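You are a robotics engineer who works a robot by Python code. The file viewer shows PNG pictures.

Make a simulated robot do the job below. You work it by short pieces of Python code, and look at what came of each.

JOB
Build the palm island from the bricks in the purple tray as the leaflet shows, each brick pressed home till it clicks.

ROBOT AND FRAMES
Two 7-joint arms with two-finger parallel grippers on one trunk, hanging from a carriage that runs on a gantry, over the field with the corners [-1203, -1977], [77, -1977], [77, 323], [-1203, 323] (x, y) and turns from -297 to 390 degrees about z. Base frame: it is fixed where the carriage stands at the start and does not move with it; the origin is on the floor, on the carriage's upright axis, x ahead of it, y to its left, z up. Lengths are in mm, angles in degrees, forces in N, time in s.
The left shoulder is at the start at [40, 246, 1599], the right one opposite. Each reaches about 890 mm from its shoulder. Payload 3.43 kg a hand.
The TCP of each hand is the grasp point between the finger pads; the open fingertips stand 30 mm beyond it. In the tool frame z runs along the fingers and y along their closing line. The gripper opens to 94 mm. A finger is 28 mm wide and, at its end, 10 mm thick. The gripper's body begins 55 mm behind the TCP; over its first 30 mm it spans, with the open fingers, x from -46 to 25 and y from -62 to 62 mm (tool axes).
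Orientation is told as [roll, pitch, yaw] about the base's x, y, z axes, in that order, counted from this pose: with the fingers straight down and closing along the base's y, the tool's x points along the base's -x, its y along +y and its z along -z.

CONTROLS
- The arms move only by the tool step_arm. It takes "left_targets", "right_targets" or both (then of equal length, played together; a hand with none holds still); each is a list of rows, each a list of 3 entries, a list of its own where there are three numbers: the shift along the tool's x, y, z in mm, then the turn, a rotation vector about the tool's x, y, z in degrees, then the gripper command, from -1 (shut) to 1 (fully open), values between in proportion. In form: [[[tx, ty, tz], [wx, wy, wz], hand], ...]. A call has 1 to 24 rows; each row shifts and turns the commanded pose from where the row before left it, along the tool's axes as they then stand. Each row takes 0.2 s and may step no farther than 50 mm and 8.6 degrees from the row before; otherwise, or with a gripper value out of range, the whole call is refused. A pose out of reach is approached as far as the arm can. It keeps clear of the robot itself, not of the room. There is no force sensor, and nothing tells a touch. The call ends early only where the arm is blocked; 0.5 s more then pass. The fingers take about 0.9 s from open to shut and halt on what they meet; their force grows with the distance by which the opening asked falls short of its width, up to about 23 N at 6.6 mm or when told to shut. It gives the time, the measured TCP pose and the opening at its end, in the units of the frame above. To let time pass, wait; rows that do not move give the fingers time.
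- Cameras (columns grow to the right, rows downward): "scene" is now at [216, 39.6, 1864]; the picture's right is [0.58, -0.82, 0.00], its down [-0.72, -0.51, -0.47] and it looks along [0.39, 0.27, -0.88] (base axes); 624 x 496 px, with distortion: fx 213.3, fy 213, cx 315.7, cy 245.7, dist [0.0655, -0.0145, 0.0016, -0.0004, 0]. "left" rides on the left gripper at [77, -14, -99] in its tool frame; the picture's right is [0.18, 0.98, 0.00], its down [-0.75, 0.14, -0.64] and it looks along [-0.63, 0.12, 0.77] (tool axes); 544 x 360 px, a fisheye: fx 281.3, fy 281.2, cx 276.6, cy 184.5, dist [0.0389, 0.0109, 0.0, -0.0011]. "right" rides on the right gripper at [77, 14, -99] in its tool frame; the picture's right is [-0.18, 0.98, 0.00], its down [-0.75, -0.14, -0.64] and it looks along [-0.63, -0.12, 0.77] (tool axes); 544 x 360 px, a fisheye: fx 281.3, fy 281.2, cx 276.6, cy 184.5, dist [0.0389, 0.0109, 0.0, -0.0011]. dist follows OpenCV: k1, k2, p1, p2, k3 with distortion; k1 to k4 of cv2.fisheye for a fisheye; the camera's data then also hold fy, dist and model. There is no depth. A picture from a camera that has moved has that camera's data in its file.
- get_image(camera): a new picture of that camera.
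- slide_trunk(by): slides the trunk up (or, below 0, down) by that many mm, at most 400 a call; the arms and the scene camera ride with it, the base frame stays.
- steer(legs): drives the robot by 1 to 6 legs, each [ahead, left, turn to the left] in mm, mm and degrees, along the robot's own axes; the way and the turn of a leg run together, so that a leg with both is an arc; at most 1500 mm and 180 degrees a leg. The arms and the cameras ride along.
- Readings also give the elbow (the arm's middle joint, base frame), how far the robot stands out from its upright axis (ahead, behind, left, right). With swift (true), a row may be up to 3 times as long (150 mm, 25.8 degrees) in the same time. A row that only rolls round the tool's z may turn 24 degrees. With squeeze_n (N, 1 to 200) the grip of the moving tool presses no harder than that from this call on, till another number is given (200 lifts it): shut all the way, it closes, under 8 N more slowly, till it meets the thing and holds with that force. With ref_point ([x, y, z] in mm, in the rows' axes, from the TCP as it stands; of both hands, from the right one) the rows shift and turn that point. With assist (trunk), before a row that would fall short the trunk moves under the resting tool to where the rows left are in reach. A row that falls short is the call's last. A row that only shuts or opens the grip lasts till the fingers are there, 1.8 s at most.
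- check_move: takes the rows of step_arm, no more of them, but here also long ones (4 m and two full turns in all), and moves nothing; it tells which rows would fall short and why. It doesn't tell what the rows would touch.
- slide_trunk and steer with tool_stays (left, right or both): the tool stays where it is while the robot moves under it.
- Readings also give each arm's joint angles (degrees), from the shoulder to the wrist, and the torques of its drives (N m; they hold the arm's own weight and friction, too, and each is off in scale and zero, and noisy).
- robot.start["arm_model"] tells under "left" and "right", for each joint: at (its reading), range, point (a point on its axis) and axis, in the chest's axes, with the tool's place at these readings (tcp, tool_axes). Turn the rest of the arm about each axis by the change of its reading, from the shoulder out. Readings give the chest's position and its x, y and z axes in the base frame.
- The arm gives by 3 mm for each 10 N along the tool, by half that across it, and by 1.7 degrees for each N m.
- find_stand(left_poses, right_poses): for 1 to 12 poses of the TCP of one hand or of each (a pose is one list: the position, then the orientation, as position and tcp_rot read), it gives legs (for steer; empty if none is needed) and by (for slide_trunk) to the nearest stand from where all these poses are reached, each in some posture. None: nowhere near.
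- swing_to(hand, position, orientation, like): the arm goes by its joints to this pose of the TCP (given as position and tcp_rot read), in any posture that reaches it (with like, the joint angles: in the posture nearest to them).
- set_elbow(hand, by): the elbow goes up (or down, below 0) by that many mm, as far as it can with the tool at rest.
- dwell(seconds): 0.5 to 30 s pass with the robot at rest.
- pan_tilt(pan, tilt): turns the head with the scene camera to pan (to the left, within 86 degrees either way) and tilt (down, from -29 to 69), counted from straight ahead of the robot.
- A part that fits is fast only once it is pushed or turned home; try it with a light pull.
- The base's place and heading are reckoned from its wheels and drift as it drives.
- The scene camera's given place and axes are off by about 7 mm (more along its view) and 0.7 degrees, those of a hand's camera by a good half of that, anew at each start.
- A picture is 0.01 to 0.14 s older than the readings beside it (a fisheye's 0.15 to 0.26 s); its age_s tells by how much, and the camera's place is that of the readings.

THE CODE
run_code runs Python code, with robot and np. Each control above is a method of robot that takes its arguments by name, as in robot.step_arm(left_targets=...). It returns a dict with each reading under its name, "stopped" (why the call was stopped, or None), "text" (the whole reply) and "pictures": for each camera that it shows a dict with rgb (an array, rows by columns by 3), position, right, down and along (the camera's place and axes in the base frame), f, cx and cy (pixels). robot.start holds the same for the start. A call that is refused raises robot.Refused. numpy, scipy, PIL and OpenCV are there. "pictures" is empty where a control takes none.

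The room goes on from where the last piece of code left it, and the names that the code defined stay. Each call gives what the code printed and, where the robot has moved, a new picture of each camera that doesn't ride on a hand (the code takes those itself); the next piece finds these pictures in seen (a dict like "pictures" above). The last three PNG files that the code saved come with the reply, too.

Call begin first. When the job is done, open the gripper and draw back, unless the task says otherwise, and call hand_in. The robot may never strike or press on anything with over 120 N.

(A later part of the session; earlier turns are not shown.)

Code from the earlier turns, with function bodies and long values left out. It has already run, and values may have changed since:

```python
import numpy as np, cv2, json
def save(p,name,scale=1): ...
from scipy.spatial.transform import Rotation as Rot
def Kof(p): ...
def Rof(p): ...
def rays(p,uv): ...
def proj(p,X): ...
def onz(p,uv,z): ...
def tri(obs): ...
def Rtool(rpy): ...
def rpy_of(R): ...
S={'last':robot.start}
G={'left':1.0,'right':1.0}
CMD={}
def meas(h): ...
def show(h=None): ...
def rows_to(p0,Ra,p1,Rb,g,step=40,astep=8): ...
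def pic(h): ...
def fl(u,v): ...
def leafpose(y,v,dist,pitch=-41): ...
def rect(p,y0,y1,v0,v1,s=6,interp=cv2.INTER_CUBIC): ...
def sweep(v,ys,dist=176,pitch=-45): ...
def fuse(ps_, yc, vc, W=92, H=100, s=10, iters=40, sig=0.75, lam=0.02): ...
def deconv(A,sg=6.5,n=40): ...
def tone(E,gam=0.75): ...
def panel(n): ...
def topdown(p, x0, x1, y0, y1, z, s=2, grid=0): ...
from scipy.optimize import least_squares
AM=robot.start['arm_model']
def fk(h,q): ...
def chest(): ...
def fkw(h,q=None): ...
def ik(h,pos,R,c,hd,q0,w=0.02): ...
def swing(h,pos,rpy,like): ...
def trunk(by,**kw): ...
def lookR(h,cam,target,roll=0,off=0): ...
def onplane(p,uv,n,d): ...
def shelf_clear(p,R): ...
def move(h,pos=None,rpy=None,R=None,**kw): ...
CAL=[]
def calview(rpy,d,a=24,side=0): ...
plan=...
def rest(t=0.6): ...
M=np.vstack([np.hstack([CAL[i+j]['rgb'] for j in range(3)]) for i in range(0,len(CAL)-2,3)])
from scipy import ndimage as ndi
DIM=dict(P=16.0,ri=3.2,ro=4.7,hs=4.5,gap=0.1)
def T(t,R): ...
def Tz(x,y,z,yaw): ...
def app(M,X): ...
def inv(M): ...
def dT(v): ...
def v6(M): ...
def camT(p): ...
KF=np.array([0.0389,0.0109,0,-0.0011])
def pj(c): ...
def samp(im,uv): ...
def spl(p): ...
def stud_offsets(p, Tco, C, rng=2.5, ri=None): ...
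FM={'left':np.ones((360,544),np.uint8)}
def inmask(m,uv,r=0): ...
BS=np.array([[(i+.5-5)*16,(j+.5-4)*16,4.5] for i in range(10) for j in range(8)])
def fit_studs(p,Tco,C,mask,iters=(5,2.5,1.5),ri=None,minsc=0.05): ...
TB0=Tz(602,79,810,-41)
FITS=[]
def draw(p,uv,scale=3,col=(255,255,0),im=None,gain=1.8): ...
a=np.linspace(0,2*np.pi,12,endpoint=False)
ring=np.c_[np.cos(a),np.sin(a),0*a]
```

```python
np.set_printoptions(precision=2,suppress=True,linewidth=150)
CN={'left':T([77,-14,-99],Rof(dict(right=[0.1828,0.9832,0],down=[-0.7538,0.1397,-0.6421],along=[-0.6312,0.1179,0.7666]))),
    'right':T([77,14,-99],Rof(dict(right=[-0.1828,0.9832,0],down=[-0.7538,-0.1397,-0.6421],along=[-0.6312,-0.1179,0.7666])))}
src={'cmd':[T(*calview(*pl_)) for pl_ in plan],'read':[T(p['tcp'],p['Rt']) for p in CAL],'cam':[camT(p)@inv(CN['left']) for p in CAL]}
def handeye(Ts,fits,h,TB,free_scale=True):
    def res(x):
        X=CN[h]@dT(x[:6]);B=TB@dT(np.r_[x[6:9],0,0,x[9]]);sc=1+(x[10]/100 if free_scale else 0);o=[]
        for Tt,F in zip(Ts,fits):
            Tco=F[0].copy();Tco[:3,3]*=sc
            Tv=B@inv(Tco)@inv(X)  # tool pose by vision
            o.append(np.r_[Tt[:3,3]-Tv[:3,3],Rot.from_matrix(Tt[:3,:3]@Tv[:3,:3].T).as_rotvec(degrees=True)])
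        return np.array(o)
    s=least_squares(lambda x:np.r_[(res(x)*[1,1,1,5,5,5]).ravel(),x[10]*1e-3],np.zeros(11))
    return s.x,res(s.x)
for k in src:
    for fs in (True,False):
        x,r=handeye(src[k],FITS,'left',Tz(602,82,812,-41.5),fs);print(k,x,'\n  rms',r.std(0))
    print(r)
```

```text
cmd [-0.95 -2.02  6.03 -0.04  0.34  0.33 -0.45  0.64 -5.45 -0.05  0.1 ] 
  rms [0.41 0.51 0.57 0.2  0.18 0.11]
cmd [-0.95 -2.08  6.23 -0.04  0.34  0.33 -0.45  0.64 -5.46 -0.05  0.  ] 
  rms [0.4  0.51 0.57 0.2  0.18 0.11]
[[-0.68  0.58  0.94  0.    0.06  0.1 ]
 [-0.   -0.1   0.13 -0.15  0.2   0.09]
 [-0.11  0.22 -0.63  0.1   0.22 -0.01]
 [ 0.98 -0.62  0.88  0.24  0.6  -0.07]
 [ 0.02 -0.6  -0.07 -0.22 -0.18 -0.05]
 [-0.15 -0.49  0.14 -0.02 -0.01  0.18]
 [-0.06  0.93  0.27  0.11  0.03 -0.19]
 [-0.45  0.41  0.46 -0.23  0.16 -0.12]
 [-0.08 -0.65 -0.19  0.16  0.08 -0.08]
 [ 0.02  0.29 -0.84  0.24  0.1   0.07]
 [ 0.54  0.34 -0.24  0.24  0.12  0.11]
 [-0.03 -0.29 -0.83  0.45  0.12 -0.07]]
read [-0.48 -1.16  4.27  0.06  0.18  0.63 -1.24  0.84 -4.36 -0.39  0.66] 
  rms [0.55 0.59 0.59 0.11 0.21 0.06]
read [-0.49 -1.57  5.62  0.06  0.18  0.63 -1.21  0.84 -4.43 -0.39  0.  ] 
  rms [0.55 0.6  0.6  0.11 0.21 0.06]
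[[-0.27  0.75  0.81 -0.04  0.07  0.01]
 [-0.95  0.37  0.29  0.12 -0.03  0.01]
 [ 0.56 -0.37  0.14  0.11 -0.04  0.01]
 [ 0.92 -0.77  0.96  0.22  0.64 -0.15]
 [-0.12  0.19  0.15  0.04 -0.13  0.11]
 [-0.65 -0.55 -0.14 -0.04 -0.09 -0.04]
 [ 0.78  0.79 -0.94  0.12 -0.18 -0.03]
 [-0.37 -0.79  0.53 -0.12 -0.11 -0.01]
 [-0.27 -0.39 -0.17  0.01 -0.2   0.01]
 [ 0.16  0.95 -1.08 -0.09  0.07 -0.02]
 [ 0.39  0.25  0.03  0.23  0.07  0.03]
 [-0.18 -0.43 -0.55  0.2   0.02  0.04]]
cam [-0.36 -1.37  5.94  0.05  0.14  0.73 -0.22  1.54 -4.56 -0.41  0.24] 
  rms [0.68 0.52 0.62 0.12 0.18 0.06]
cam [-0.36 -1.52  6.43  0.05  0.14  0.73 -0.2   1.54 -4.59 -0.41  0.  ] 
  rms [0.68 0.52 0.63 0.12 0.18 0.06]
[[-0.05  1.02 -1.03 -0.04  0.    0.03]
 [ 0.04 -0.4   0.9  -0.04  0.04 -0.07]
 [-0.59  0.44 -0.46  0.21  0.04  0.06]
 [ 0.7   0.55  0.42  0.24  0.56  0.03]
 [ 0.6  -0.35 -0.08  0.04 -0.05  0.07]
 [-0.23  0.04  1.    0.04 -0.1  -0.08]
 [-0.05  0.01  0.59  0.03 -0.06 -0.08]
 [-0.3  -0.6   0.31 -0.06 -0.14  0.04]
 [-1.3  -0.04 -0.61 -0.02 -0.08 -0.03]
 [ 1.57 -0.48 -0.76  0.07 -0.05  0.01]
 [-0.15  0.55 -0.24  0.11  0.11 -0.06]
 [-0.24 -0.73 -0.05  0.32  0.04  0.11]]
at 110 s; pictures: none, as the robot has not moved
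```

```python
def avgT(Ts,wp,wr):
    wp=np.array(wp,float);wp/=wp.sum()
    return T(sum(w*t[:3,3] for w,t in zip(wp,Ts)),Rot.from_matrix([t[:3,:3] for t in Ts]).mean(weights=wr).as_matrix())
def pic(h):
    p=robot.get_image(camera=h)['pictures'][h]
    if h in CMD:
        p['tcp'],p['Rt']=meas(h); p['hand']=h; p['w']=S['last'][h+'_gripper_width']; p['cmd']=T(*CMD[h]); p['q']=S['last'][h+'_joint angles']
        p['Tm']=avgT([T(p['tcp'],p['Rt']),camT(p)@inv(CN[h])],[1,1],[1,1])
        p['Ta']=avgT([p['Tm'],p['cmd']],[2,1],[3,1])
    return p
for i,p in enumerate(CAL):
    p['cmd']=src['cmd'][i]; p['Tm']=avgT([src['read'][i],src['cam'][i]],[1,1],[1,1]); p['Ta']=avgT([p['Tm'],p['cmd']],[2,1],[3,1])
def BA(pics,fits,h,TB,free_scale=True,key='Tm',sp=0.45,sr=0.06):
    n=len(pics)
    def un(x): return CN[h]@dT(x[:6]),TB@dT(np.r_[x[6:9],0,0,x[9]]),1+x[10]/100*free_scale
    def res(x):
        X,B,sc=un(x);o=[x[10:11]*1e-2]
        for i,(p,F) in enumerate(zip(pics,fits)):
            d=x[11+6*i:17+6*i]; Tco=inv(p[key]@dT(d)@X)@B
            e=(pj(app(Tco,F[1]*[sc,sc,1]))-F[2])*F[3]/0.35
            o.append((np.sign(e)*np.sqrt(np.log1p(e**2))).ravel()); o.append(d/[sp,sp,sp,sr,sr,sr])
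        return np.concatenate(o)
    s=least_squares(res,np.zeros(11+6*n)); cov=np.linalg.inv(s.jac.T@s.jac)
    print('x',s.x[:11],'\nsd',np.sqrt(np.diag(cov))[:11],'cost',s.cost); print('pose resid rms',s.x[11:].reshape(-1,6).std(0))
    return un(s.x)
X1,B1,sc=BA(CAL,FITS,'left',Tz(601,83,808,-41.8))
X2,B2,sc=BA(CAL,FITS,'left',Tz(601,83,808,-41.8),False)
print(v6(B1),v6(B2),X1[:3,3],X2[:3,3])
```

```text
x [-0.26 -0.84  5.09  0.1   0.15  0.7   0.46  1.18  0.1  -0.13  0.27] 
sd [0.42 0.68 1.37 0.03 0.14 0.13 0.19 0.18 0.75 0.19 0.62] cost 126.44446413468944
pose resid rms [0.4  0.39 0.36 0.02 0.03 0.03]
x [-0.26 -1.01  5.64  0.1   0.15  0.7   0.47  1.18  0.05 -0.13  0.  ] 
sd [  0.42   0.56   0.54   0.03   0.14   0.13   0.18   0.18   0.74   0.19 100.  ] cost 126.53503091904389
pose resid rms [0.41 0.39 0.36 0.02 0.03 0.03]
[602.13  83.57 808.1    0.     0.   -41.93] [602.14  83.56 808.05   0.     0.   -41.93] [ 74.37 -13.77 -94.56] [ 74.15 -13.73 -94.03]
at 110 s; pictures: none, as the robot has not moved
```

```python
HE={'left':X2.copy(),'right':CN['right'].copy()}
TB=B2.copy()
def grip(h,w=None,g=None,rows=1,**kw):
    if g is None: g=np.clip(w/47.-1,-1,1)
    G[h]=float(g); r=robot.step_arm(**{h+'_targets':[[[0,0,0],[0,0,0],float(g)]]*rows},**kw); S['last']=r
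    return r[h+'_gripper_width']
def lines(p,segs,Tco,scale=3,col=(255,255,0),im=None,gain=1.8,step=1.5):
    pts=[]
    for a,b in segs:
        a=np.array(a,float);b=np.array(b,float);n=int(np.linalg.norm(b-a)/step)+2
        pts.append(np.linspace(a,b,n))
    return draw(p,pj(app(Tco,np.vstack(pts))),scale,col,im,gain)
def boxsegs(x0,x1,y0,y1,z0,z1):
    V=np.array([[x,y,z] for x in(x0,x1) for y in(y0,y1) for z in(z0,z1)],float)
    return [(V[i],V[j]) for i in range(8) for j in range(i) if bin(i^j).count('1')==1]
move('left',[585,80,870],[0,0,-42],extra=2)
ims=[];FP=[]
for w in (64,32,0):
    print(grip('left',w,rows=2)); rest(); p=pic('left'); FP.append(p); ww=p['w']/2
    segs=boxsegs(-14,14,ww,ww+10,0,30)+boxsegs(-14,14,-ww-10,-ww,0,30)
    im=lines(p,segs,inv(HE['left']),4,gain=2.2)
    ims.append(im[350:1050,450:1750])
save(ims[0],'a.png');save(ims[1],'b.png');save(ims[2],'c.png')
```

```text
left [585.4, 80.7, 869.9] [0.2, 0.1, -42.1] w 93.9 q [27.6, -3.6, -18.4, 52.8, -28.2, -79.0, 28.2] t 112.5 stopped None
64.2
31.9
0.2
at 117 s; pictures: scene, a.png, b.png, c.png
```

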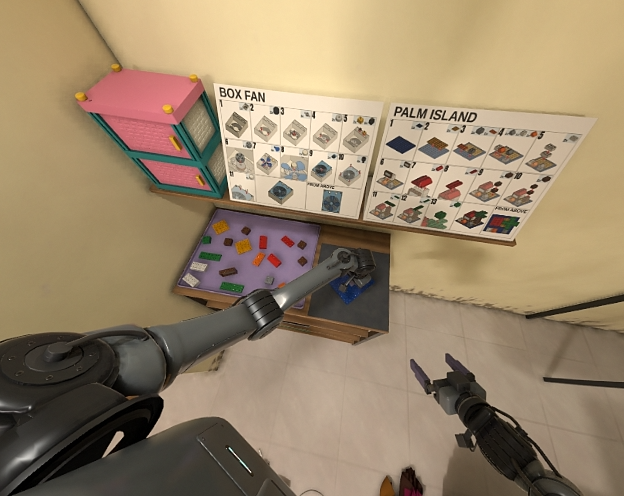

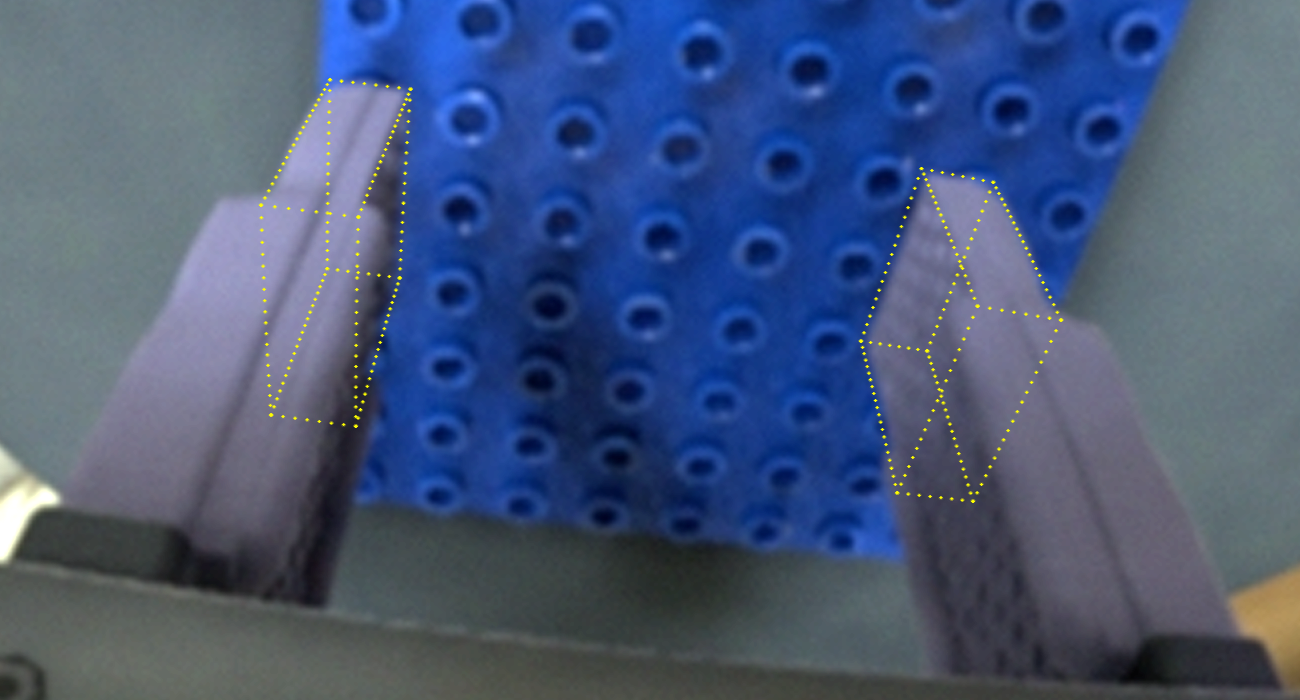

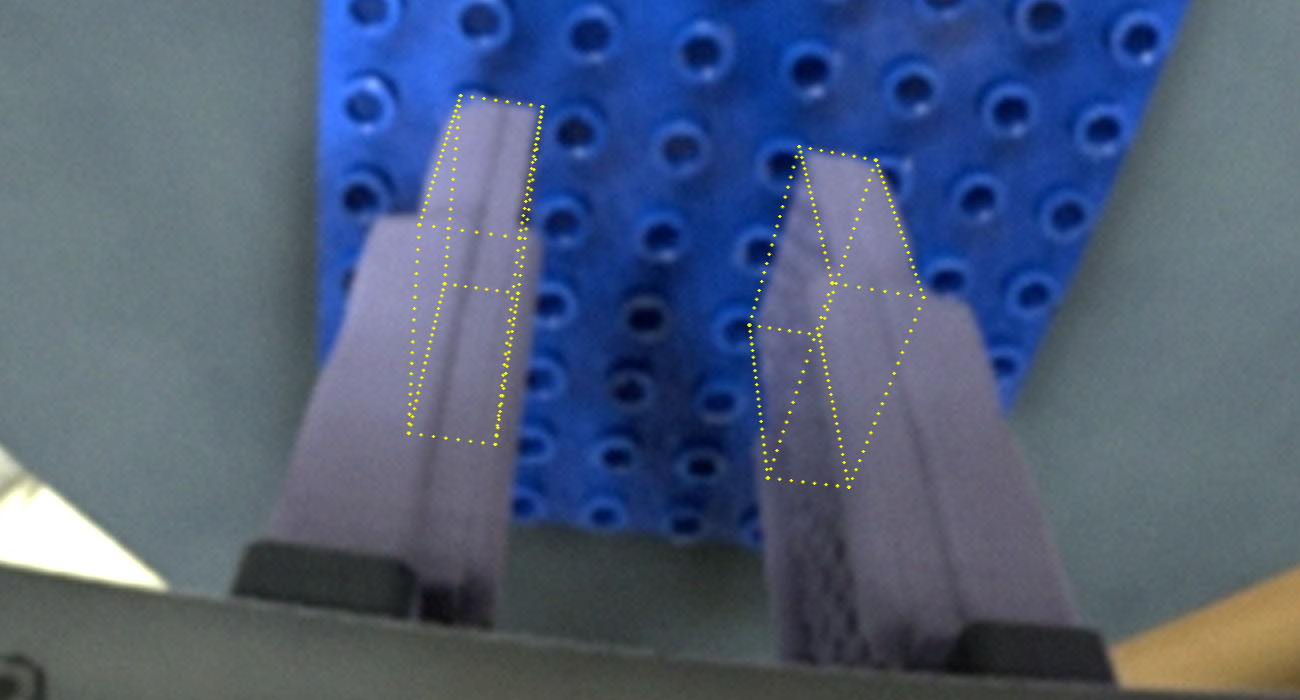

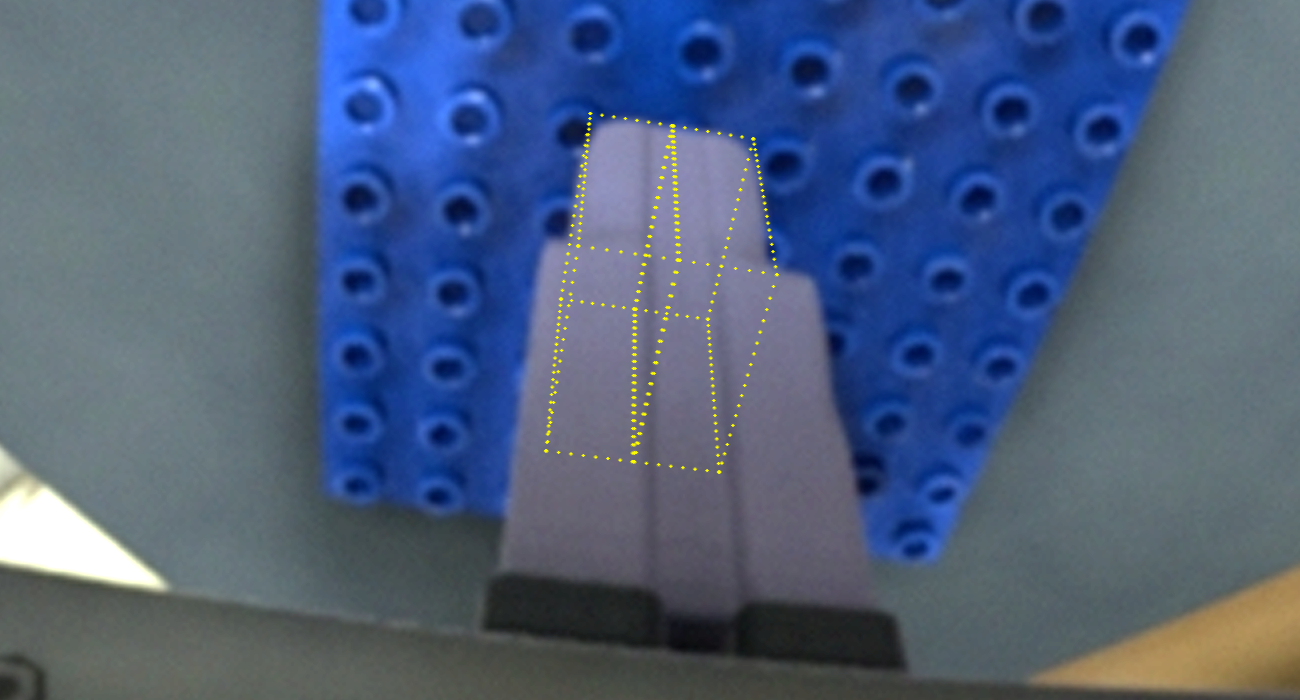

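```python
def hullmask(Tco,boxes,m=None,val=0):
    if m is None: m=np.ones((360,544),np.uint8)
    for b in boxes:
        for z0,z1 in zip(np.linspace(b[4],b[5],4)[:-1],np.linspace(b[4],b[5],4)[1:]):
            V=np.array([[x,y,z] for x in np.linspace(b[0],b[1],3) for y in np.linspace(b[2],b[3],5) for z in(z0,z1)],float)
            cv2.fillConvexPoly(m,cv2.convexHull((pj(app(Tco,V))*16).round().astype(np.int32)),val,cv2.LINE_8,4)
    return m
def fboxes(w):
    a=w/2; B=[]
    for s in(1,-1):
        for b in [(-14.3,14.3,a-.3,a+10.3,0,30.3),(-15,15,a-2.8,a+19,-55,1.5)]:
            B.append((b[0],b[1],min(s*b[2],s*b[3]),max(s*b[2],s*b[3]),b[4],b[5]))
    return B
def fmask(p):
    h=p['hand']; m=hullmask(inv(HE[h]),fboxes(p['w'])+[(-46,25,-66,66,-75,-47)])
    m[265:]=0
    return m
def toolpose(p,TBw=None,C=BS,mask=None,iters=(3,1.5)):
    TBw=TB if TBw is None else TBw; X=HE[p['hand']]
    Tco,c,obs,w,res,sc=fit_studs(p,inv(p['Ta']@X)@TBw,C,fmask(p) if mask is None else mask,iters,ri=2.9)
    def f(d):
        e=(pj(app(inv(p['Tm']@dT(d)@X)@TBw,c))-obs)*w/0.35
        return np.r_[(np.sign(e)*np.sqrt(np.log1p(e**2))).ravel(),d/[3,3,3,.06,.06,1]]
    d=least_squares(f,np.zeros(6)).x
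    return p['Tm']@dT(d),len(c)
def pr(M): return np.r_[M[:3,3],rpy_of(M[:3,:3])]
P0=app(TB,[0,0,0])
for z in (850,846,845,844,843,842,841,840,839,838):
    move('left',[P0[0],P0[1],z],[0,0,-42],extra=2,quiet=True); rest(0.5); p=pic('left'); Tv,n=toolpose(p)
    print(z,'vis',pr(Tv),'meas',pr(p['Tm'])[:3],n,S['last']['left_joint torques'])
move('left',[P0[0],P0[1],860])
```

```text
850 vis [601.46  84.25 849.87   0.2    0.11 -42.03] meas [601.67  84.34 849.72] 41 [18.68, -3.8, 1.29, 8.17, -0.08, -0.05, 0.02]
846 vis [601.49  84.12 846.19   0.15   0.1  -42.04] meas [600.97  84.42 846.07] 42 [18.85, -3.88, 1.24, 8.04, -0.07, -0.06, 0.0]
845 vis [601.47  84.16 845.17   0.19   0.07 -42.03] meas [600.75  83.53 845.63] 42 [18.79, -4.15, 1.34, 8.19, -0.06, -0.02, -0.01]
844 vis [602.51  84.32 845.2    0.17   0.08 -42.04] meas [602.67  83.84 845.16] 40 [18.87, -3.95, 1.25, 8.17, -0.06, -0.03, 0.0]
843 vis [602.47  84.2  843.21   0.19   0.07 -42.04] meas [602.62  84.59 843.37] 40 [18.79, -3.91, 1.42, 7.96, -0.08, -0.07, 0.01]
842 vis [602.42  84.4  842.89   0.17   0.07 -42.06] meas [602.65  84.71 843.01] 40 [18.21, -3.77, 1.32, 7.66, 0.01, 0.12, 0.02]
841 vis [602.37  84.39 842.89   0.23   0.03 -42.01] meas [602.56  84.71 843.02] 41 [17.43, -4.39, 0.97, 7.13, -0.21, 0.0, 0.0]
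840 vis [602.49  84.37 842.9    0.15   0.2  -42.1 ] meas [602.48  84.16 842.77] 40 [16.97, -3.97, 1.13, 6.5, 0.26, 1.02, 0.04]
839 vis [602.52  84.35 842.89   0.14   0.25 -42.12] meas [602.46  84.11 842.75] 40 [16.21, -3.4, 0.94, 6.1, 0.37, 1.25, 0.03]
838 vis [602.53  84.34 842.88   0.14   0.26 -42.13] meas [602.5   84.11 842.79] 40 [15.6, -3.0, 0.92, 5.65, 0.49, 1.53, 0.02]
left [602.5, 82.5, 859.4] [0.2, 0.1, -42.0] w 0.2 q [31.3, -3.4, -18.7, 45.9, -26.7, -75.3, 26.3] t 130.5 stopped None
at 130 s; pictures: scene
```

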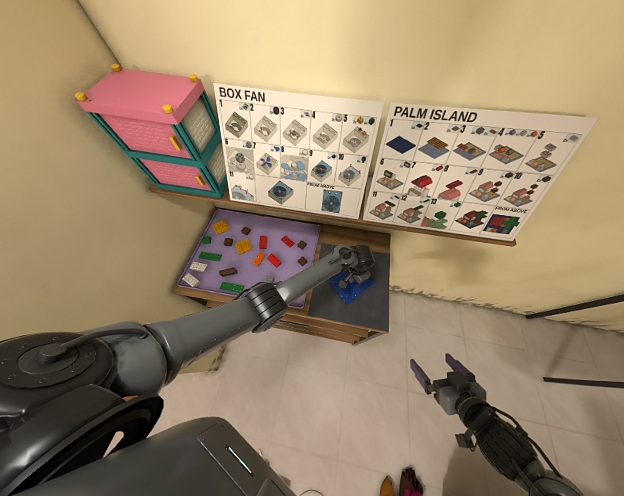

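```python
base=np.array([P0[0],P0[1],852.])
seq=[(0,0,0),(.3,0,0),(.6,0,0),(.9,0,0),(1.2,0,0),(1.5,0,0),(0,0,0),(0,.3,0),(0,.6,0),(0,.9,0),(0,1.2,0),(0,0,0),(0,0,-1),(0,0,-2),(0,0,-3),(0,0,-4),(0,0,0),(0,0,8),(0,0,0)]
for d in seq:
    move('left',base+d,[0,0,-42],extra=2,quiet=True); rest(0.5); p=pic('left'); Tv,n=toolpose(p)
    print(d,'vis',pr(Tv)-np.r_[base,0,0,-42],p['q'])
```

```text
(0, 0, 0) vis [-0.16  0.21  0.47  0.12  0.09 -0.06] [31.7, -3.5, -19.4, 43.9, -25.8, -73.6, 25.9]
(0.3, 0, 0) vis [-0.16  0.18  0.44  0.12  0.09 -0.05] [31.7, -3.5, -19.4, 43.9, -25.8, -73.6, 25.8]
(0.6, 0, 0) vis [-0.17  0.2   0.39  0.12  0.09 -0.06] [31.7, -3.5, -19.4, 43.9, -25.8, -73.6, 25.8]
(0.9, 0, 0) vis [ 0.81  0.36  0.39  0.18  0.08 -0.04] [31.9, -3.4, -19.4, 43.6, -25.8, -73.5, 25.7]
(1.2, 0, 0) vis [ 0.78  0.32 -0.6   0.19  0.11 -0.03] [32.0, -3.5, -19.5, 43.3, -25.7, -73.2, 25.7]
(1.5, 0, 0) vis [ 0.76  0.39 -0.66  0.2   0.11 -0.03] [32.0, -3.5, -19.5, 43.3, -25.7, -73.2, 25.7]
(0, 0, 0) vis [-0.19  0.22 -0.75  0.21  0.13 -0.02] [31.8, -3.5, -19.5, 43.6, -25.7, -73.3, 25.8]
(0, 0.3, 0) vis [-0.19  0.21 -0.75  0.2   0.13 -0.01] [31.8, -3.5, -19.5, 43.6, -25.7, -73.3, 25.8]
(0, 0.6, 0) vis [-0.19  0.31  0.17  0.19  0.1  -0.03] [31.7, -3.4, -19.4, 43.9, -25.8, -73.6, 25.8]
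(0, 0.9, 0) vis [ 0.78  0.53  0.23  0.21  0.06 -0.03] [31.9, -3.4, -19.4, 43.6, -25.8, -73.5, 25.7]
(0, 1.2, 0) vis [ 0.67  1.59  0.15  0.15  0.13 -0.04] [31.7, -3.3, -19.3, 44.0, -25.9, -73.6, 25.8]
(0, 0, 0) vis [ 0.86  0.21 -0.02  0.19  0.11 -0.03] [32.0, -3.5, -19.4, 43.5, -25.7, -73.4, 25.7]
(0, 0, -1) vis [ 0.86  0.31 -0.06  0.19  0.11 -0.03] [32.0, -3.5, -19.4, 43.5, -25.7, -73.4, 25.7]
(0, 0, -2) vis [ 0.57  0.12 -1.46  0.19  0.07 -0.03] [32.1, -3.5, -19.6, 43.1, -25.5, -73.0, 25.6]
(0, 0, -3) vis [ 0.58  0.04 -2.49  0.22  0.11 -0.04] [32.1, -3.5, -19.7, 42.8, -25.4, -72.8, 25.5]
(0, 0, -4) vis [ 0.66 -0.68 -3.72  0.17  0.11 -0.06] [32.4, -3.6, -19.9, 42.1, -25.1, -72.4, 25.4]
(0, 0, 0) vis [ 0.44  0.56  0.17  0.19  0.01 -0.02] [31.8, -3.4, -19.4, 43.7, -25.8, -73.5, 25.7]
(0, 0, 8) vis [ 0.37  1.11  8.24  0.22  0.11 -0.04] [31.0, -3.3, -18.6, 46.3, -26.8, -75.4, 26.2]
(0, 0, 0) vis [ 0.3   1.04  1.21  0.17  0.07 -0.03] [31.6, -3.4, -19.2, 44.3, -25.9, -73.8, 25.8]
at 153 s; pictures: scene
```

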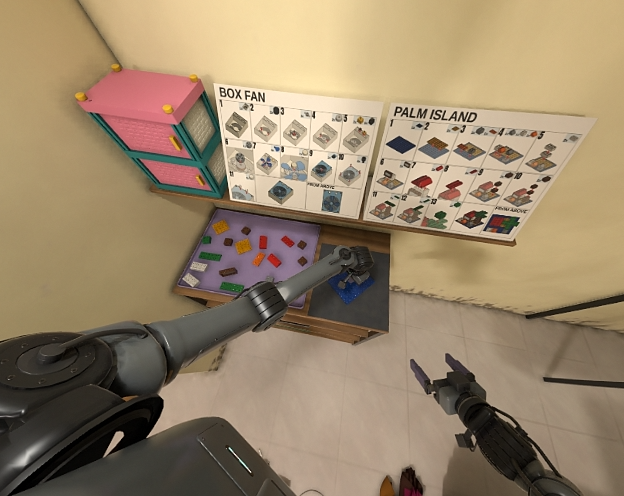

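```python
DIM.update(hs=4.5,hb=19.2,hp=6.4,lip=3.4,gap=0.1)
class Piece:
    def __init__(s,name,nx,ny,h,slope=False): s.name,s.nx,s.ny,s.h,s.slope=name,nx,ny,h,slope; s.build()
    def build(s):
        g=DIM['gap'];a=s.nx*8-g;b=s.ny*8-g;h=s.h
        prof=[(-a,0),(a,0),(a,DIM['lip']),(-a+16,h),(-a,h)] if s.slope else [(-a,0),(a,0),(a,h),(-a,h)]
        n=len(prof);N=[]
        for i in range(n):
            (x0,z0),(x1,z1)=prof[i],prof[(i+1)%n];v=np.array([z1-z0,0,x0-x1]);N.append(v/np.linalg.norm(v))
        s.N=np.array(N+[[0,-1,0],[0,1,0]],float); s.D=np.array([N[i]@[prof[i][0],0,prof[i][1]] for i in range(n)]+[b,b])
        s.E=[]
        for i in range(n):
            (x0,z0),(x1,z1)=prof[i],prof[(i+1)%n]
            s.E+=[((x0,-b,z0),(x0,b,z0),(i-1)%n,i),((x0,-b,z0),(x1,-b,z1),i,n),((x0,b,z0),(x1,b,z1),i,n+1)]
        s.V=np.array([[x,y,z] for x,z in prof for y in(-b,b)])
        s.C=np.array([[(i+.5-s.nx/2)*16,(j+.5-s.ny/2)*16,h+DIM['hs']] for i in range(1 if s.slope else s.nx) for j in range(s.ny)])
def hit_convex(N,D,o,X,eps=0.25):
    d=X-o; den=d@N.T; num=(D-eps)-o@N.T
    with np.errstate(divide='ignore',invalid='ignore'): t=num/den
    tin=np.where(den<0,t,-np.inf).max(1); tout=np.where(den>0,t,np.inf).min(1)
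    return (tin<tout)&(tin<1)&(tout>0)
def hit_studs(C,o,X,r=5.6):
    d=X-o; out=np.zeros(len(X),bool)
    for dz in (0,-2.2,-4.2):
        t=(C[0,2]+dz-o[2])/d[:,2]; Q=o[:2]+d[:,:2]*t[:,None]
        out|=(t<1)&(t>0)&(np.linalg.norm(Q[:,None]-C[None,:,:2],axis=2).min(1)<r)
    return out
def occluded(scene,Xc,studs=True,eps=0.25):
    # scene: list of (piece,Tco); Xc in camera frame
    out=np.zeros(len(Xc),bool)
    for pc,Tc in scene:
        Ti=inv(Tc);o=Ti[:3,3];X=app(Ti,Xc); out|=hit_convex(pc.N,pc.D,o,X,eps)
        if studs: out|=hit_studs(pc.C,o,X)
    return out
def edge_obs(p,pc,Tco,scene,mask,rng=2.5,step=1.5,crease=False,minc=7):
    Ti=inv(Tco);o=Ti[:3,3]; front=(pc.N@o-pc.D)>0; Xs=[];Ns=[];Us=[];Ws=[];Is=[]
    cen=pj(app(Tco,pc.V.mean(0))); I=spl(p); ds=0.25; so=np.arange(-rng-3,rng+3+1e-6,ds)
    for ei,(a,b,f1,f2) in enumerate(pc.E):
        sil=front[f1]!=front[f2]
        if not sil and not(crease and front[f1]): continue
        a=np.array(a,float);b=np.array(b,float);L=np.linalg.norm(b-a)
        if L<5: continue
        t=(b-a)/L; X=a+np.arange(2,L-1.99,step)[:,None]*t
        Xc=app(Tco,X); uv=pj(Xc); tv=pj(app(Tco,X+t*.5))-uv; sc=np.linalg.norm(tv,axis=1,keepdims=True)*2
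        if sc.mean()<0.35: continue
        tv/=sc/2; nv=np.c_[-tv[:,1],tv[:,0]]; 
        if ((uv-cen)*nv).sum()<0: nv=-nv
        ok=inmask(mask,uv,3)&~occluded(scene,Xc-Xc/np.linalg.norm(Xc,axis=1,keepdims=True)*0.3)
        if not ok.any(): continue
        X,uv,tv,nv=X[ok],uv[ok],tv[ok],nv[ok]
        Pf=sum(samp(I,uv[:,None]+nv[:,None]*so[None,:,None]+tv[:,None]*k) for k in(-1.2,0,1.2))/3
        m=int(3/ds)
        for k in range(len(X)):
            pf=Pf[k]
            if sil:
                bg=pf[-m:].mean(0)+2;fg=pf[:m].mean(0);bh=bg/np.linalg.norm(bg);e=fg-(fg@bh)*bh;c=np.linalg.norm(e)
                if c<minc: continue
                gr=-np.gradient(ndi.gaussian_filter1d(pf@e/c,2))
            else:
                gr=np.abs(np.gradient(ndi.gaussian_filter1d(pf.sum(1)/1.7,2)))
            j=m+np.argmax(gr[m:-m]*np.exp(-.5*(so[m:-m]/(rng*1.2))**2))
            for _ in range(3): j+=int(np.argmax(gr[j-1:j+2]))-1
            if j<=m or j>=len(so)-m-1 or gr[j]<max(gr[j-1],gr[j+1]): continue
            st=gr[j]/ds*3
            if st<minc: continue
            off=so[j]+ds*.5*(gr[j-1]-gr[j+1])/(gr[j-1]-2*gr[j]+gr[j+1]-1e-9)
            Xs.append(X[k]);Ns.append(nv[k]);Us.append(uv[k]+nv[k]*off);Ws.append(min(1,st/30)*(1 if sil else .5));Is.append(ei)
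    return dict(X=np.array(Xs).reshape(-1,3),n=np.array(Ns).reshape(-1,2),u=np.array(Us).reshape(-1,2),w=np.array(Ws),i=np.array(Is,int))
def eres(E,Tco,X=None): return ((pj(app(Tco,E['X'] if X is None else X))-E['u'])*E['n']).sum(1)
BASE=Piece('base',10,8,5.0)
EO=[]
for p,F in zip(CAL,FITS):
    Tco=F[0]@Tz(0,0,-5,0); E=edge_obs(p,BASE,Tco,[(BASE,Tco)],FM['left'],3); EO.append((E,Tco)); r=eres(E,Tco)
    print([(int(i),int(BASE.E[i][0][2]),int((E['i']==i).sum()),round(float(np.median(r[E['i']==i])),2)) for i in np.unique(E['i'])])
def f(x):
    o=[]
    for E,Tco in EO:
        X=E['X'].copy(); X[:,2]+=np.where(X[:,2]>2.5,x[0],x[1]); X[:,0]*=1+x[2]/80; X[:,1]*=1+x[2]/64; o.append(eres(E,Tco,X)*E['w'])
    return np.concatenate(o)
s=least_squares(f,np.zeros(3),loss='cauchy',f_scale=.3);print(s.x,np.median(np.abs(s.fun)))
```

```text
[(6, 5, 28, -0.24), (7, 5, 70, 0.13), (8, 5, 53, 0.02), (9, 5, 57, 0.0)]
[(6, 5, 39, -0.25), (7, 5, 38, 0.23), (8, 5, 73, -0.11), (9, 5, 4, 0.11)]
[(6, 5, 29, -0.35), (7, 5, 53, -0.09), (8, 5, 74, -0.43), (9, 5, 46, 0.4)]
[(0, 0, 1, 0.16), (6, 5, 51, -0.36), (7, 5, 91, 0.27), (8, 5, 104, -0.01), (11, 5, 1, 0.19)]
[(0, 0, 52, -0.14), (6, 5, 28, -0.19), (7, 5, 44, 0.11), (8, 5, 83, -0.04), (11, 5, 1, 0.86)]
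[(0, 0, 71, 0.46), (1, 0, 67, 0.23), (6, 5, 17, -0.01), (8, 5, 27, -0.03), (11, 5, 1, 0.26)]
[(1, 0, 69, 0.6), (6, 5, 24, 0.0), (8, 5, 36, 0.14), (9, 5, 59, -0.02)]
[(0, 0, 58, 0.37), (6, 5, 25, 0.01), (7, 5, 70, 0.28), (8, 5, 50, 0.04), (11, 5, 1, 0.26)]
[(1, 0, 104, -0.19), (4, 0, 1, 0.88), (6, 5, 33, 0.05), (8, 5, 28, -0.06), (9, 5, 20, -0.18), (10, 5, 1, 0.67)]
[(1, 0, 92, -0.19), (6, 5, 38, -0.46), (8, 5, 44, -0.13), (9, 5, 32, -0.27), (10, 5, 1, -0.01)]
[(6, 5, 52, -0.19), (7, 5, 75, -0.43), (8, 5, 50, 0.07), (9, 5, 26, 0.09)]
[(1, 0, 89, -0.51), (6, 5, 56, -0.39), (8, 5, 71, 0.23), (9, 5, 83, 0.07), (10, 5, 1, -0.38)]
[ 0.19 -0.27 -0.1 ] 0.16524335112987448
at 153 s; pictures: none, as the robot has not moved
```

```python
c,A=chest(); hd=S['last']['robot x, y, heading'][2]; print(c,hd)
pts={'y1':(762,742),'y2':(681,598),'b1':(765,615),'b3':(740,332),'b4':(655,305),'gb':(683,775),'w':(482,757),'gp':(485,577),'gs':(487,428),'w2':(552,300),'palm':(610,63),'yA':(589,117),'rock':(560,15),'boat':(490,85)}
for cz in (1280,1340,1400,1440):
    print('chest',cz)
    for k,(x,y) in pts.items():
        o=[]
        for z in (838,875,920,980):
            q,e,P=ik('left',(x,y,z),Rtool([0,0,0]),np.r_[c[:2],cz],hd,[20,10,0,90,0,-100,0],w=0.01); o.append('%s(q4 %3d q6 %4d)'%('ok' if e<1 else 'NO',q[3],q[5]))
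        print('  ',k.ljust(5),*o)
```

```text
[  60.4  229.6 1437.9] -24.6
chest 1280
   y1    ok(q4  33 q6  -84) ok(q4  42 q6  -91) ok(q4  49 q6  -98) ok(q4  55 q6 -106)
   y2    ok(q4  82 q6 -103) ok(q4  86 q6 -108) NO(q4  91 q6 -114) NO(q4  97 q6 -114)
   b1    ok(q4  57 q6  -94) ok(q4  62 q6 -100) ok(q4  67 q6 -106) ok(q4  71 q6 -114)
   b3    ok(q4  71 q6  -99) ok(q4  75 q6 -105) ok(q4  79 q6 -111) NO(q4  85 q6 -114)
   b4    ok(q4  90 q6 -105) ok(q4  94 q6 -111) NO(q4  99 q6 -114) NO(q4 106 q6 -114)
   gb    ok(q4  58 q6  -95) ok(q4  63 q6 -100) ok(q4  68 q6 -106) ok(q4  72 q6 -114)
   w     ok(q4 100 q6 -107) ok(q4 104 q6 -113) NO(q4 110 q6 -114) NO(q4 117 q6 -114)
   gp    ok(q4 119 q6 -108) NO(q4 124 q6 -114) NO(q4 130 q6 -114) NO(q4 138 q6 -114)
   gs    ok(q4 124 q6 -108) ok(q4 128 q6 -114) NO(q4 135 q6 -114) NO(q4 143 q6 -114)
   w2    ok(q4 109 q6 -109) ok(q4 113 q6 -114) NO(q4 120 q6 -114) NO(q4 127 q6 -114)
   palm  ok(q4  69 q6  -99) ok(q4  73 q6 -104) ok(q4  78 q6 -111) NO(q4  83 q6 -114)
   yA    ok(q4  83 q6 -103) ok(q4  87 q6 -109) NO(q4  92 q6 -114) NO(q4  98 q6 -114)
   rock  ok(q4  69 q6  -99) ok(q4  73 q6 -104) ok(q4  78 q6 -111) NO(q4  83 q6 -114)
   boat  ok(q4  94 q6 -106) ok(q4  98 q6 -112) NO(q4 103 q6 -114) NO(q4 110 q6 -114)
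chest 1340
   y1    NO(q4  10 q6  -67) ok(q4  24 q6  -78) ok(q4  38 q6  -89) ok(q4  49 q6  -98)
   y2    ok(q4  74 q6  -94) ok(q4  79 q6 -100) ok(q4  85 q6 -106) NO(q4  91 q6 -114)
   b1    ok(q4  45 q6  -84) ok(q4  53 q6  -90) ok(q4  60 q6  -98) ok(q4  67 q6 -106)
   b3    ok(q4  61 q6  -90) ok(q4  67 q6  -96) ok(q4  73 q6 -103) ok(q4  79 q6 -111)
   b4    ok(q4  82 q6  -96) ok(q4  87 q6 -102) ok(q4  92 q6 -109) NO(q4  99 q6 -114)
   gb    ok(q4  45 q6  -84) ok(q4  54 q6  -91) ok(q4  61 q6  -98) ok(q4  68 q6 -106)
   w     ok(q4  92 q6  -98) ok(q4  97 q6 -104) ok(q4 102 q6 -111) NO(q4 110 q6 -114)
   gp    ok(q4 111 q6  -98) ok(q4 116 q6 -104) ok(q4 122 q6 -112) NO(q4 130 q6 -114)
   gs    ok(q4 115 q6  -98) ok(q4 121 q6 -104) ok(q4 127 q6 -111) NO(q4 135 q6 -114)
   w2    ok(q4 101 q6  -99) ok(q4 106 q6 -105) ok(q4 112 q6 -112) NO(q4 120 q6 -114)
   palm  ok(q4  59 q6  -89) ok(q4  65 q6  -95) ok(q4  72 q6 -102) ok(q4  78 q6 -111)
   yA    ok(q4  74 q6  -94) ok(q4  80 q6 -100) ok(q4  85 q6 -107) NO(q4  92 q6 -114)
   rock  ok(q4  59 q6  -89) ok(q4  65 q6  -95) ok(q4  71 q6 -102) ok(q4  78 q6 -111)
   boat  ok(q4  85 q6  -97) ok(q4  91 q6 -103) ok(q4  96 q6 -110) NO(q4 103 q6 -114)
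chest 1400
   y1    NO(q4  10 q6  -58) NO(q4  10 q6  -64) ok(q4  12 q6  -71) ok(q4  38 q6  -89)
   y2    ok(q4  62 q6  -84) ok(q4  70 q6  -90) ok(q4  77 q6  -97) ok(q4  85 q6 -106)
   b1    ok(q4  19 q6  -67) ok(q4  38 q6  -79) ok(q4  50 q6  -88) ok(q4  60 q6  -98)
   b3    ok(q4  48 q6  -79) ok(q4  57 q6  -86) ok(q4  65 q6  -93) ok(q4  73 q6 -103)
   b4    ok(q4  71 q6  -86) ok(q4  78 q6  -92) ok(q4  85 q6  -99) ok(q4  92 q6 -109)
   gb    ok(q4  22 q6  -68) ok(q4  39 q6  -79) ok(q4  51 q6  -88) ok(q4  61 q6  -98)
   w     ok(q4  82 q6  -88) ok(q4  88 q6  -94) ok(q4  95 q6 -101) ok(q4 102 q6 -111)
   gp    ok(q4 101 q6  -89) ok(q4 108 q6  -95) ok(q4 114 q6 -102) ok(q4 122 q6 -112)
   gs    ok(q4 106 q6  -88) ok(q4 112 q6  -94) ok(q4 119 q6 -101) ok(q4 127 q6 -111)
   w2    ok(q4  92 q6  -89) ok(q4  98 q6  -95) ok(q4 104 q6 -102) ok(q4 112 q6 -112)
   palm  ok(q4  45 q6  -77) ok(q4  54 q6  -85) ok(q4  63 q6  -93) ok(q4  72 q6 -102)
   yA    ok(q4  63 q6  -84) ok(q4  70 q6  -90) ok(q4  77 q6  -98) ok(q4  85 q6 -107)
   rock  ok(q4  44 q6  -77) ok(q4  54 q6  -85) ok(q4  63 q6  -93) ok(q4  71 q6 -102)
   boat  ok(q4  75 q6  -87) ok(q4  82 q6  -93) ok(q4  89 q6 -100) ok(q4  96 q6 -110)
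chest 1440
   y1    NO(q4  10 q6  -53) NO(q4  10 q6  -58) NO(q4  10 q6  -64) ok(q4  26 q6  -80)
   y2    ok(q4  52 q6  -76) ok(q4  62 q6  -83) ok(q4  71 q6  -91) ok(q4  80 q6 -100)
   b1    NO(q4  10 q6  -57) ok(q4  16 q6  -65) ok(q4  40 q6  -80) ok(q4  54 q6  -91)
   b3    ok(q4  33 q6  -69) ok(q4  47 q6  -78) ok(q4  58 q6  -87) ok(q4  68 q6  -97)
   b4    ok(q4  63 q6  -79) ok(q4  71 q6  -86) ok(q4  79 q6  -93) ok(q4  88 q6 -102)
   gb    NO(q4  10 q6  -57) ok(q4  20 q6  -67) ok(q4  40 q6  -80) ok(q4  54 q6  -92)
   w     ok(q4  73 q6  -81) ok(q4  81 q6  -88) ok(q4  89 q6  -95) ok(q4  98 q6 -104)
   gp    ok(q4  94 q6  -83) ok(q4 101 q6  -89) ok(q4 108 q6  -96) ok(q4 117 q6 -105)
   gs    ok(q4  98 q6  -82) ok(q4 105 q6  -88) ok(q4 113 q6  -95) ok(q4 121 q6 -105)
   w2    ok(q4  84 q6  -83) ok(q4  91 q6  -89) ok(q4  98 q6  -96) ok(q4 107 q6 -106)
   palm  ok(q4  29 q6  -67) ok(q4  44 q6  -77) ok(q4  55 q6  -86) ok(q4  66 q6  -96)
   yA    ok(q4  53 q6  -76) ok(q4  62 q6  -83) ok(q4  71 q6  -91) ok(q4  80 q6 -101)
   rock  ok(q4  29 q6  -67) ok(q4  43 q6  -76) ok(q4  55 q6  -86) ok(q4  66 q6  -96)
   boat  ok(q4  66 q6  -79) ok(q4  74 q6  -86) ok(q4  82 q6  -94) ok(q4  91 q6 -104)
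at 153 s; pictures: none, as the robot has not moved
```

```python
move('left',[580,110,870],g=1)
move('left',[560,150,985],[0,0,-20])
trunk(-68); show()
SV=[]
for pos,rpy in [([520,340,905],[0,0,0]),([505,450,905],[0,0,0]),([520,590,910],[0,0,0]),([510,700,910],[0,0,10]),([600,700,905],[0,0,10]),([610,560,905],[0,0,0]),([610,400,905],[0,0,0])]:
    move('left',pos,rpy,extra=2,quiet=True); rest(.5); SV.append(pic('left'))
show('left')
def cal(p,Tt=None):
    Tc=(p['Ta'] if Tt is None else Tt)@HE[p['hand']]; q=dict(p); q['position']=Tc[:3,3];q['right'],q['down'],q['along']=Tc[:3,:3].T; return q
def bright(im,g=1.6): return np.clip(im*g,0,255).astype(np.uint8)
save(bright(np.vstack([np.hstack([SV[i]['rgb'][:270] for i in r]) for r in ((0,1),(2,3),(6,5),(4,4))])),'a.png',1.4)
```

```text
left [581.1, 111.0, 869.6] [0.2, -0.3, -42.1] w 94.2 q [22.9, -1.4, -15.5, 60.2, -31.3, -81.2, 28.3] t 154.6 stopped None
left [559.4, 151.0, 984.8] [-0.3, -0.4, -19.8] w 94.2 q [11.8, -8.1, -3.1, 91.5, -28.3, -105.1, 36.8] t 155.8 stopped None
trunk [60.6, 229.6, 1372.0]
left [560.0, 151.3, 917.4] [-0.1, -0.3, -19.9] w 94.2 q [12.2, -8.8, -1.6, 90.6, -32.8, -105.1, 39.9] t 157.2 stopped None
right [329.0, -149.6, 932.8] [0.3, -40.1, 19.8] w 94.2 q [-12.5, 41.1, -5.5, 116.7, -53.4, -28.5, 42.8] t 157.2 stopped None
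Traceback (most recent call last):
  File "code32", line 7, in <module>
    move('left',pos,rpy,extra=2,quiet=True); rest(.5); SV.append(pic('left'))
    ~~~~^^^^^^^^^^^^^^^^^^^^^^^^^^^^^^^^^^^
  File "code21", line 20, in move
    return _move(h,p1,R=Rb,**kw)
  File "code18", line 13, in move
    if 'every row is in reach' not in t: raise RuntimeError('check: '+t)
                                         ^^^^^^^^^^^^^^^^^^^^^^^^^^^^^^^
RuntimeError: check: left hand would fall short: row 2, 3 (row 2: the arm would meet the robot's body; short by 17.0 mm and 0.0 degrees; another posture of the arm reaches the last pose; with assist the robot looks for a place from which the rows are in reach)
at 159 s; pictures: scene
```

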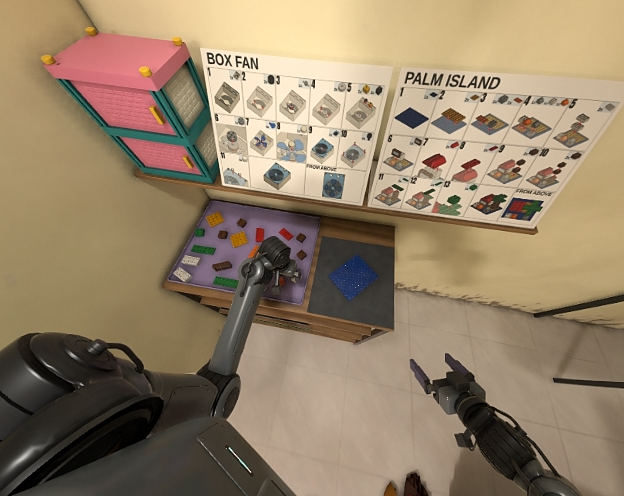

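```python
show('left'); print(S['last']['left_elbow'])
def elbow(h,by):
    r=robot.set_elbow(hand=h,by=float(by)); S['last']=r; print('elbow',r[h+'_elbow'],r[h+'_joint angles'],r['stopped'])
elbow('left',15); show('left'); print(CMD['left'][0])
```

```text
left [521.9, 342.2, 904.0] [0.3, 0.3, -0.1] w 94.2 q [-5.5, -10.0, 19.8, 112.5, -28.9, -106.1, 31.5] t 159.2 stopped None
[175.9, 395.8, 1037.6]
elbow [178.6, 384.8, 1036.1] [-4.5, -11.6, 22.0, 112.5, -33.6, -106.8, 33.8] None
left [521.9, 341.9, 904.0] [0.2, 0.2, -0.2] w 94.2 q [-4.5, -11.6, 22.0, 112.5, -33.6, -106.8, 33.8] t 159.8 stopped None
[520. 340. 905.]
at 160 s; pictures: scene
```

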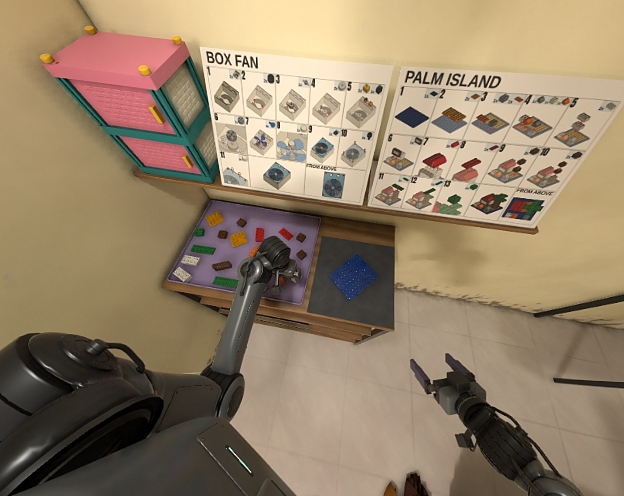

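```python
def posture(h,pos,R,q5,q0=None):
    c,A=chest(); q0=np.array(S['last'][h+'_joint angles'] if q0 is None else q0,float)
    pc=A.T@(np.array(pos)-c);Rc=A.T@R; rg=np.array(AM[h]['range'])
    def f(q):
        t,Rr,_=fk(h,q); return np.r_[t-pc,Rot.from_matrix(Rc.T@Rr).as_rotvec()*200,0.3*(q[4]-q5),0.002*(q-q0)]
    s=least_squares(f,np.clip(q0,rg[:,0]+1,rg[:,1]-1),bounds=(rg[:,0]+.5,rg[:,1]-.5)); return s.x,np.linalg.norm(s.fun[:6])
def repose(h,q5,go=True):
    pos,R=CMD[h]; q,e=posture(h,pos,R,q5); q0=np.array(S['last'][h+'_joint angles'])
    dev=np.array([fkw(h,q0+(q-q0)*t)[0]-pos for t in np.linspace(0,1,11)])
    print('like',q,'err',round(e,2),'elbow',fkw(h,q)[2][3],'dev',dev.min(0),dev.max(0))
    if go and e<1 and np.abs(dev).max()<20:
        r=robot.swing_to(hand=h,position=pos.tolist(),orientation=rpy_of(R).tolist(),like=q.tolist()); S['last']=r; show(h)
repose('left',-10); repose('left',12)
```

```text
like [  -8.17   -4.43   11.72  114.06  -10.   -105.37   22.02] err 0.0 elbow [ 174.85  426.62 1030.56] dev [-0.01  0.02 -1.37] [2.78 2.03 0.43]
left [521.7, 339.9, 904.7] [0.2, 0.2, -0.2] w 94.2 q [-8.1, -4.0, 11.4, 113.7, -9.4, -105.5, 21.6] t 161.0 stopped None
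like [  -9.04    2.76    2.82  113.99   12.   -105.4    10.69] err 0.0 elbow [ 186.44  462.88 1030.84] dev [ 0.01 -0.03 -1.2 ] [1.45 0.99 0.29]
Traceback (most recent call last):
  File "code34", line 14, in <module>
    repose('left',-10); repose('left',12)
                        ~~~~~~^^^^^^^^^^^
  File "code34", line 13, in repose
    r=robot.swing_to(hand=h,position=pos.tolist(),orientation=rpy_of(R).tolist(),like=q.tolist()); S['last']=r; show(h)
Refused: it found no way there; nothing moved
at 161 s; pictures: scene
```

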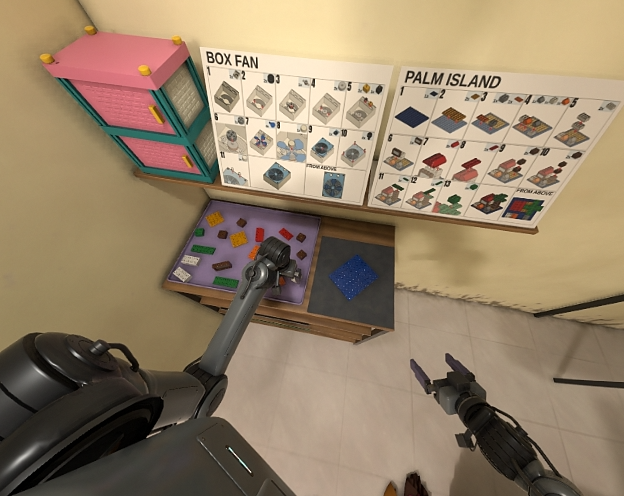

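```python
for q5 in (5,15):
    try: repose('left',q5)
    except robot.Refused as e: print(e)
for pos,rpy in [([505,450,905],[0,0,0]),([520,590,910],[0,0,0]),([510,700,910],[0,0,10]),([600,700,905],[0,0,10]),([610,560,905],[0,0,0]),([610,400,905],[0,0,0])]:
    try: move('left',pos,rpy,extra=2); rest(.5); SV.append(pic('left'))
    except RuntimeError as e: print(pos,e)
def cal(p,Tt=None):
    Tc=(p['Ta'] if Tt is None else Tt)@HE[p['hand']]; q=dict(p); q['position']=Tc[:3,3];q['right'],q['down'],q['along']=Tc[:3,:3].T; return q
def bright(im,g=1.6): return np.clip(im*g,0,255).astype(np.uint8)
def mosaic(ps_,nc=2,rows=270):
    L=[p['rgb'][:rows] for p in ps_]
    while len(L)%nc: L.append(L[0]*0)
    return np.vstack([np.hstack(L[i:i+nc]) for i in range(0,len(L),nc)])
save(bright(mosaic(SV)),'a.png',1.4)
```

```text
like [  -9.      0.44    5.63  114.11    5.   -105.25   14.3 ] err 0.0 elbow [ 181.46  451.77 1030.41] dev [ 0.01 -0.03 -1.2 ] [0.76 0.99 0.01]
left [521.7, 340.4, 904.8] [0.3, 0.2, -0.1] w 94.2 q [-8.8, 0.2, 6.2, 113.8, 3.5, -105.4, 15.0] t 161.8 stopped None
like [  -8.99    3.75    1.57  113.88   15.   -105.48    9.17] err 0.0 elbow [ 188.98  467.68 1031.28] dev [ 0.02 -0.04 -0.75] [0.81 1.53 0.01]
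it found no way there; nothing moved
[505, 450, 905] check: left hand would fall short: row 2, 3 (row 2: the arm would meet the robot's body; short by 24.0 mm and 0.0 degrees; another posture of the arm reaches the last pose; with assist the robot looks for a place from which the rows are in reach)
[520, 590, 910] check: left hand would fall short: row 2, 3, 4, 5, 6, 7 (row 2: the arm would meet the robot's body; short by 22.0 mm and 0.0 degrees; another posture of the arm reaches the last pose; with assist the robot looks for a place from which the rows are in reach)
[510, 700, 910] check: left hand would fall short: row 2, 3, 4, 5, 6, 7, 8, 9, 10 (row 2: the arm would meet the robot's body; short by 10.0 mm and 0.0 degrees; another posture of the arm reaches the last pose; with assist the robot looks for a place from which the rows are in reach)
[600, 700, 905] check: left hand would fall short: row 3, 4, 5, 6, 7, 8, 9, 10 (row 3: the arm would meet the robot's body; short by 38.0 mm and 1.0 degrees; another posture of the arm reaches the last pose; with assist the robot looks for a place from which the rows are in reach)
[610, 560, 905] check: left hand would fall short: row 2, 3, 4, 5, 6 (row 2: the arm would meet the robot's body; short by 17.0 mm and 0.0 degrees; another posture of the arm reaches the last pose; with assist the robot looks for a place from which the rows are in reach)
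left [609.9, 399.2, 904.2] [-0.3, 0.2, -0.3] w 94.2 q [6.2, -2.5, 26.9, 99.8, -18.6, -105.1, 15.8] t 163.4 stopped None
at 164 s; pictures: scene, a.png
```

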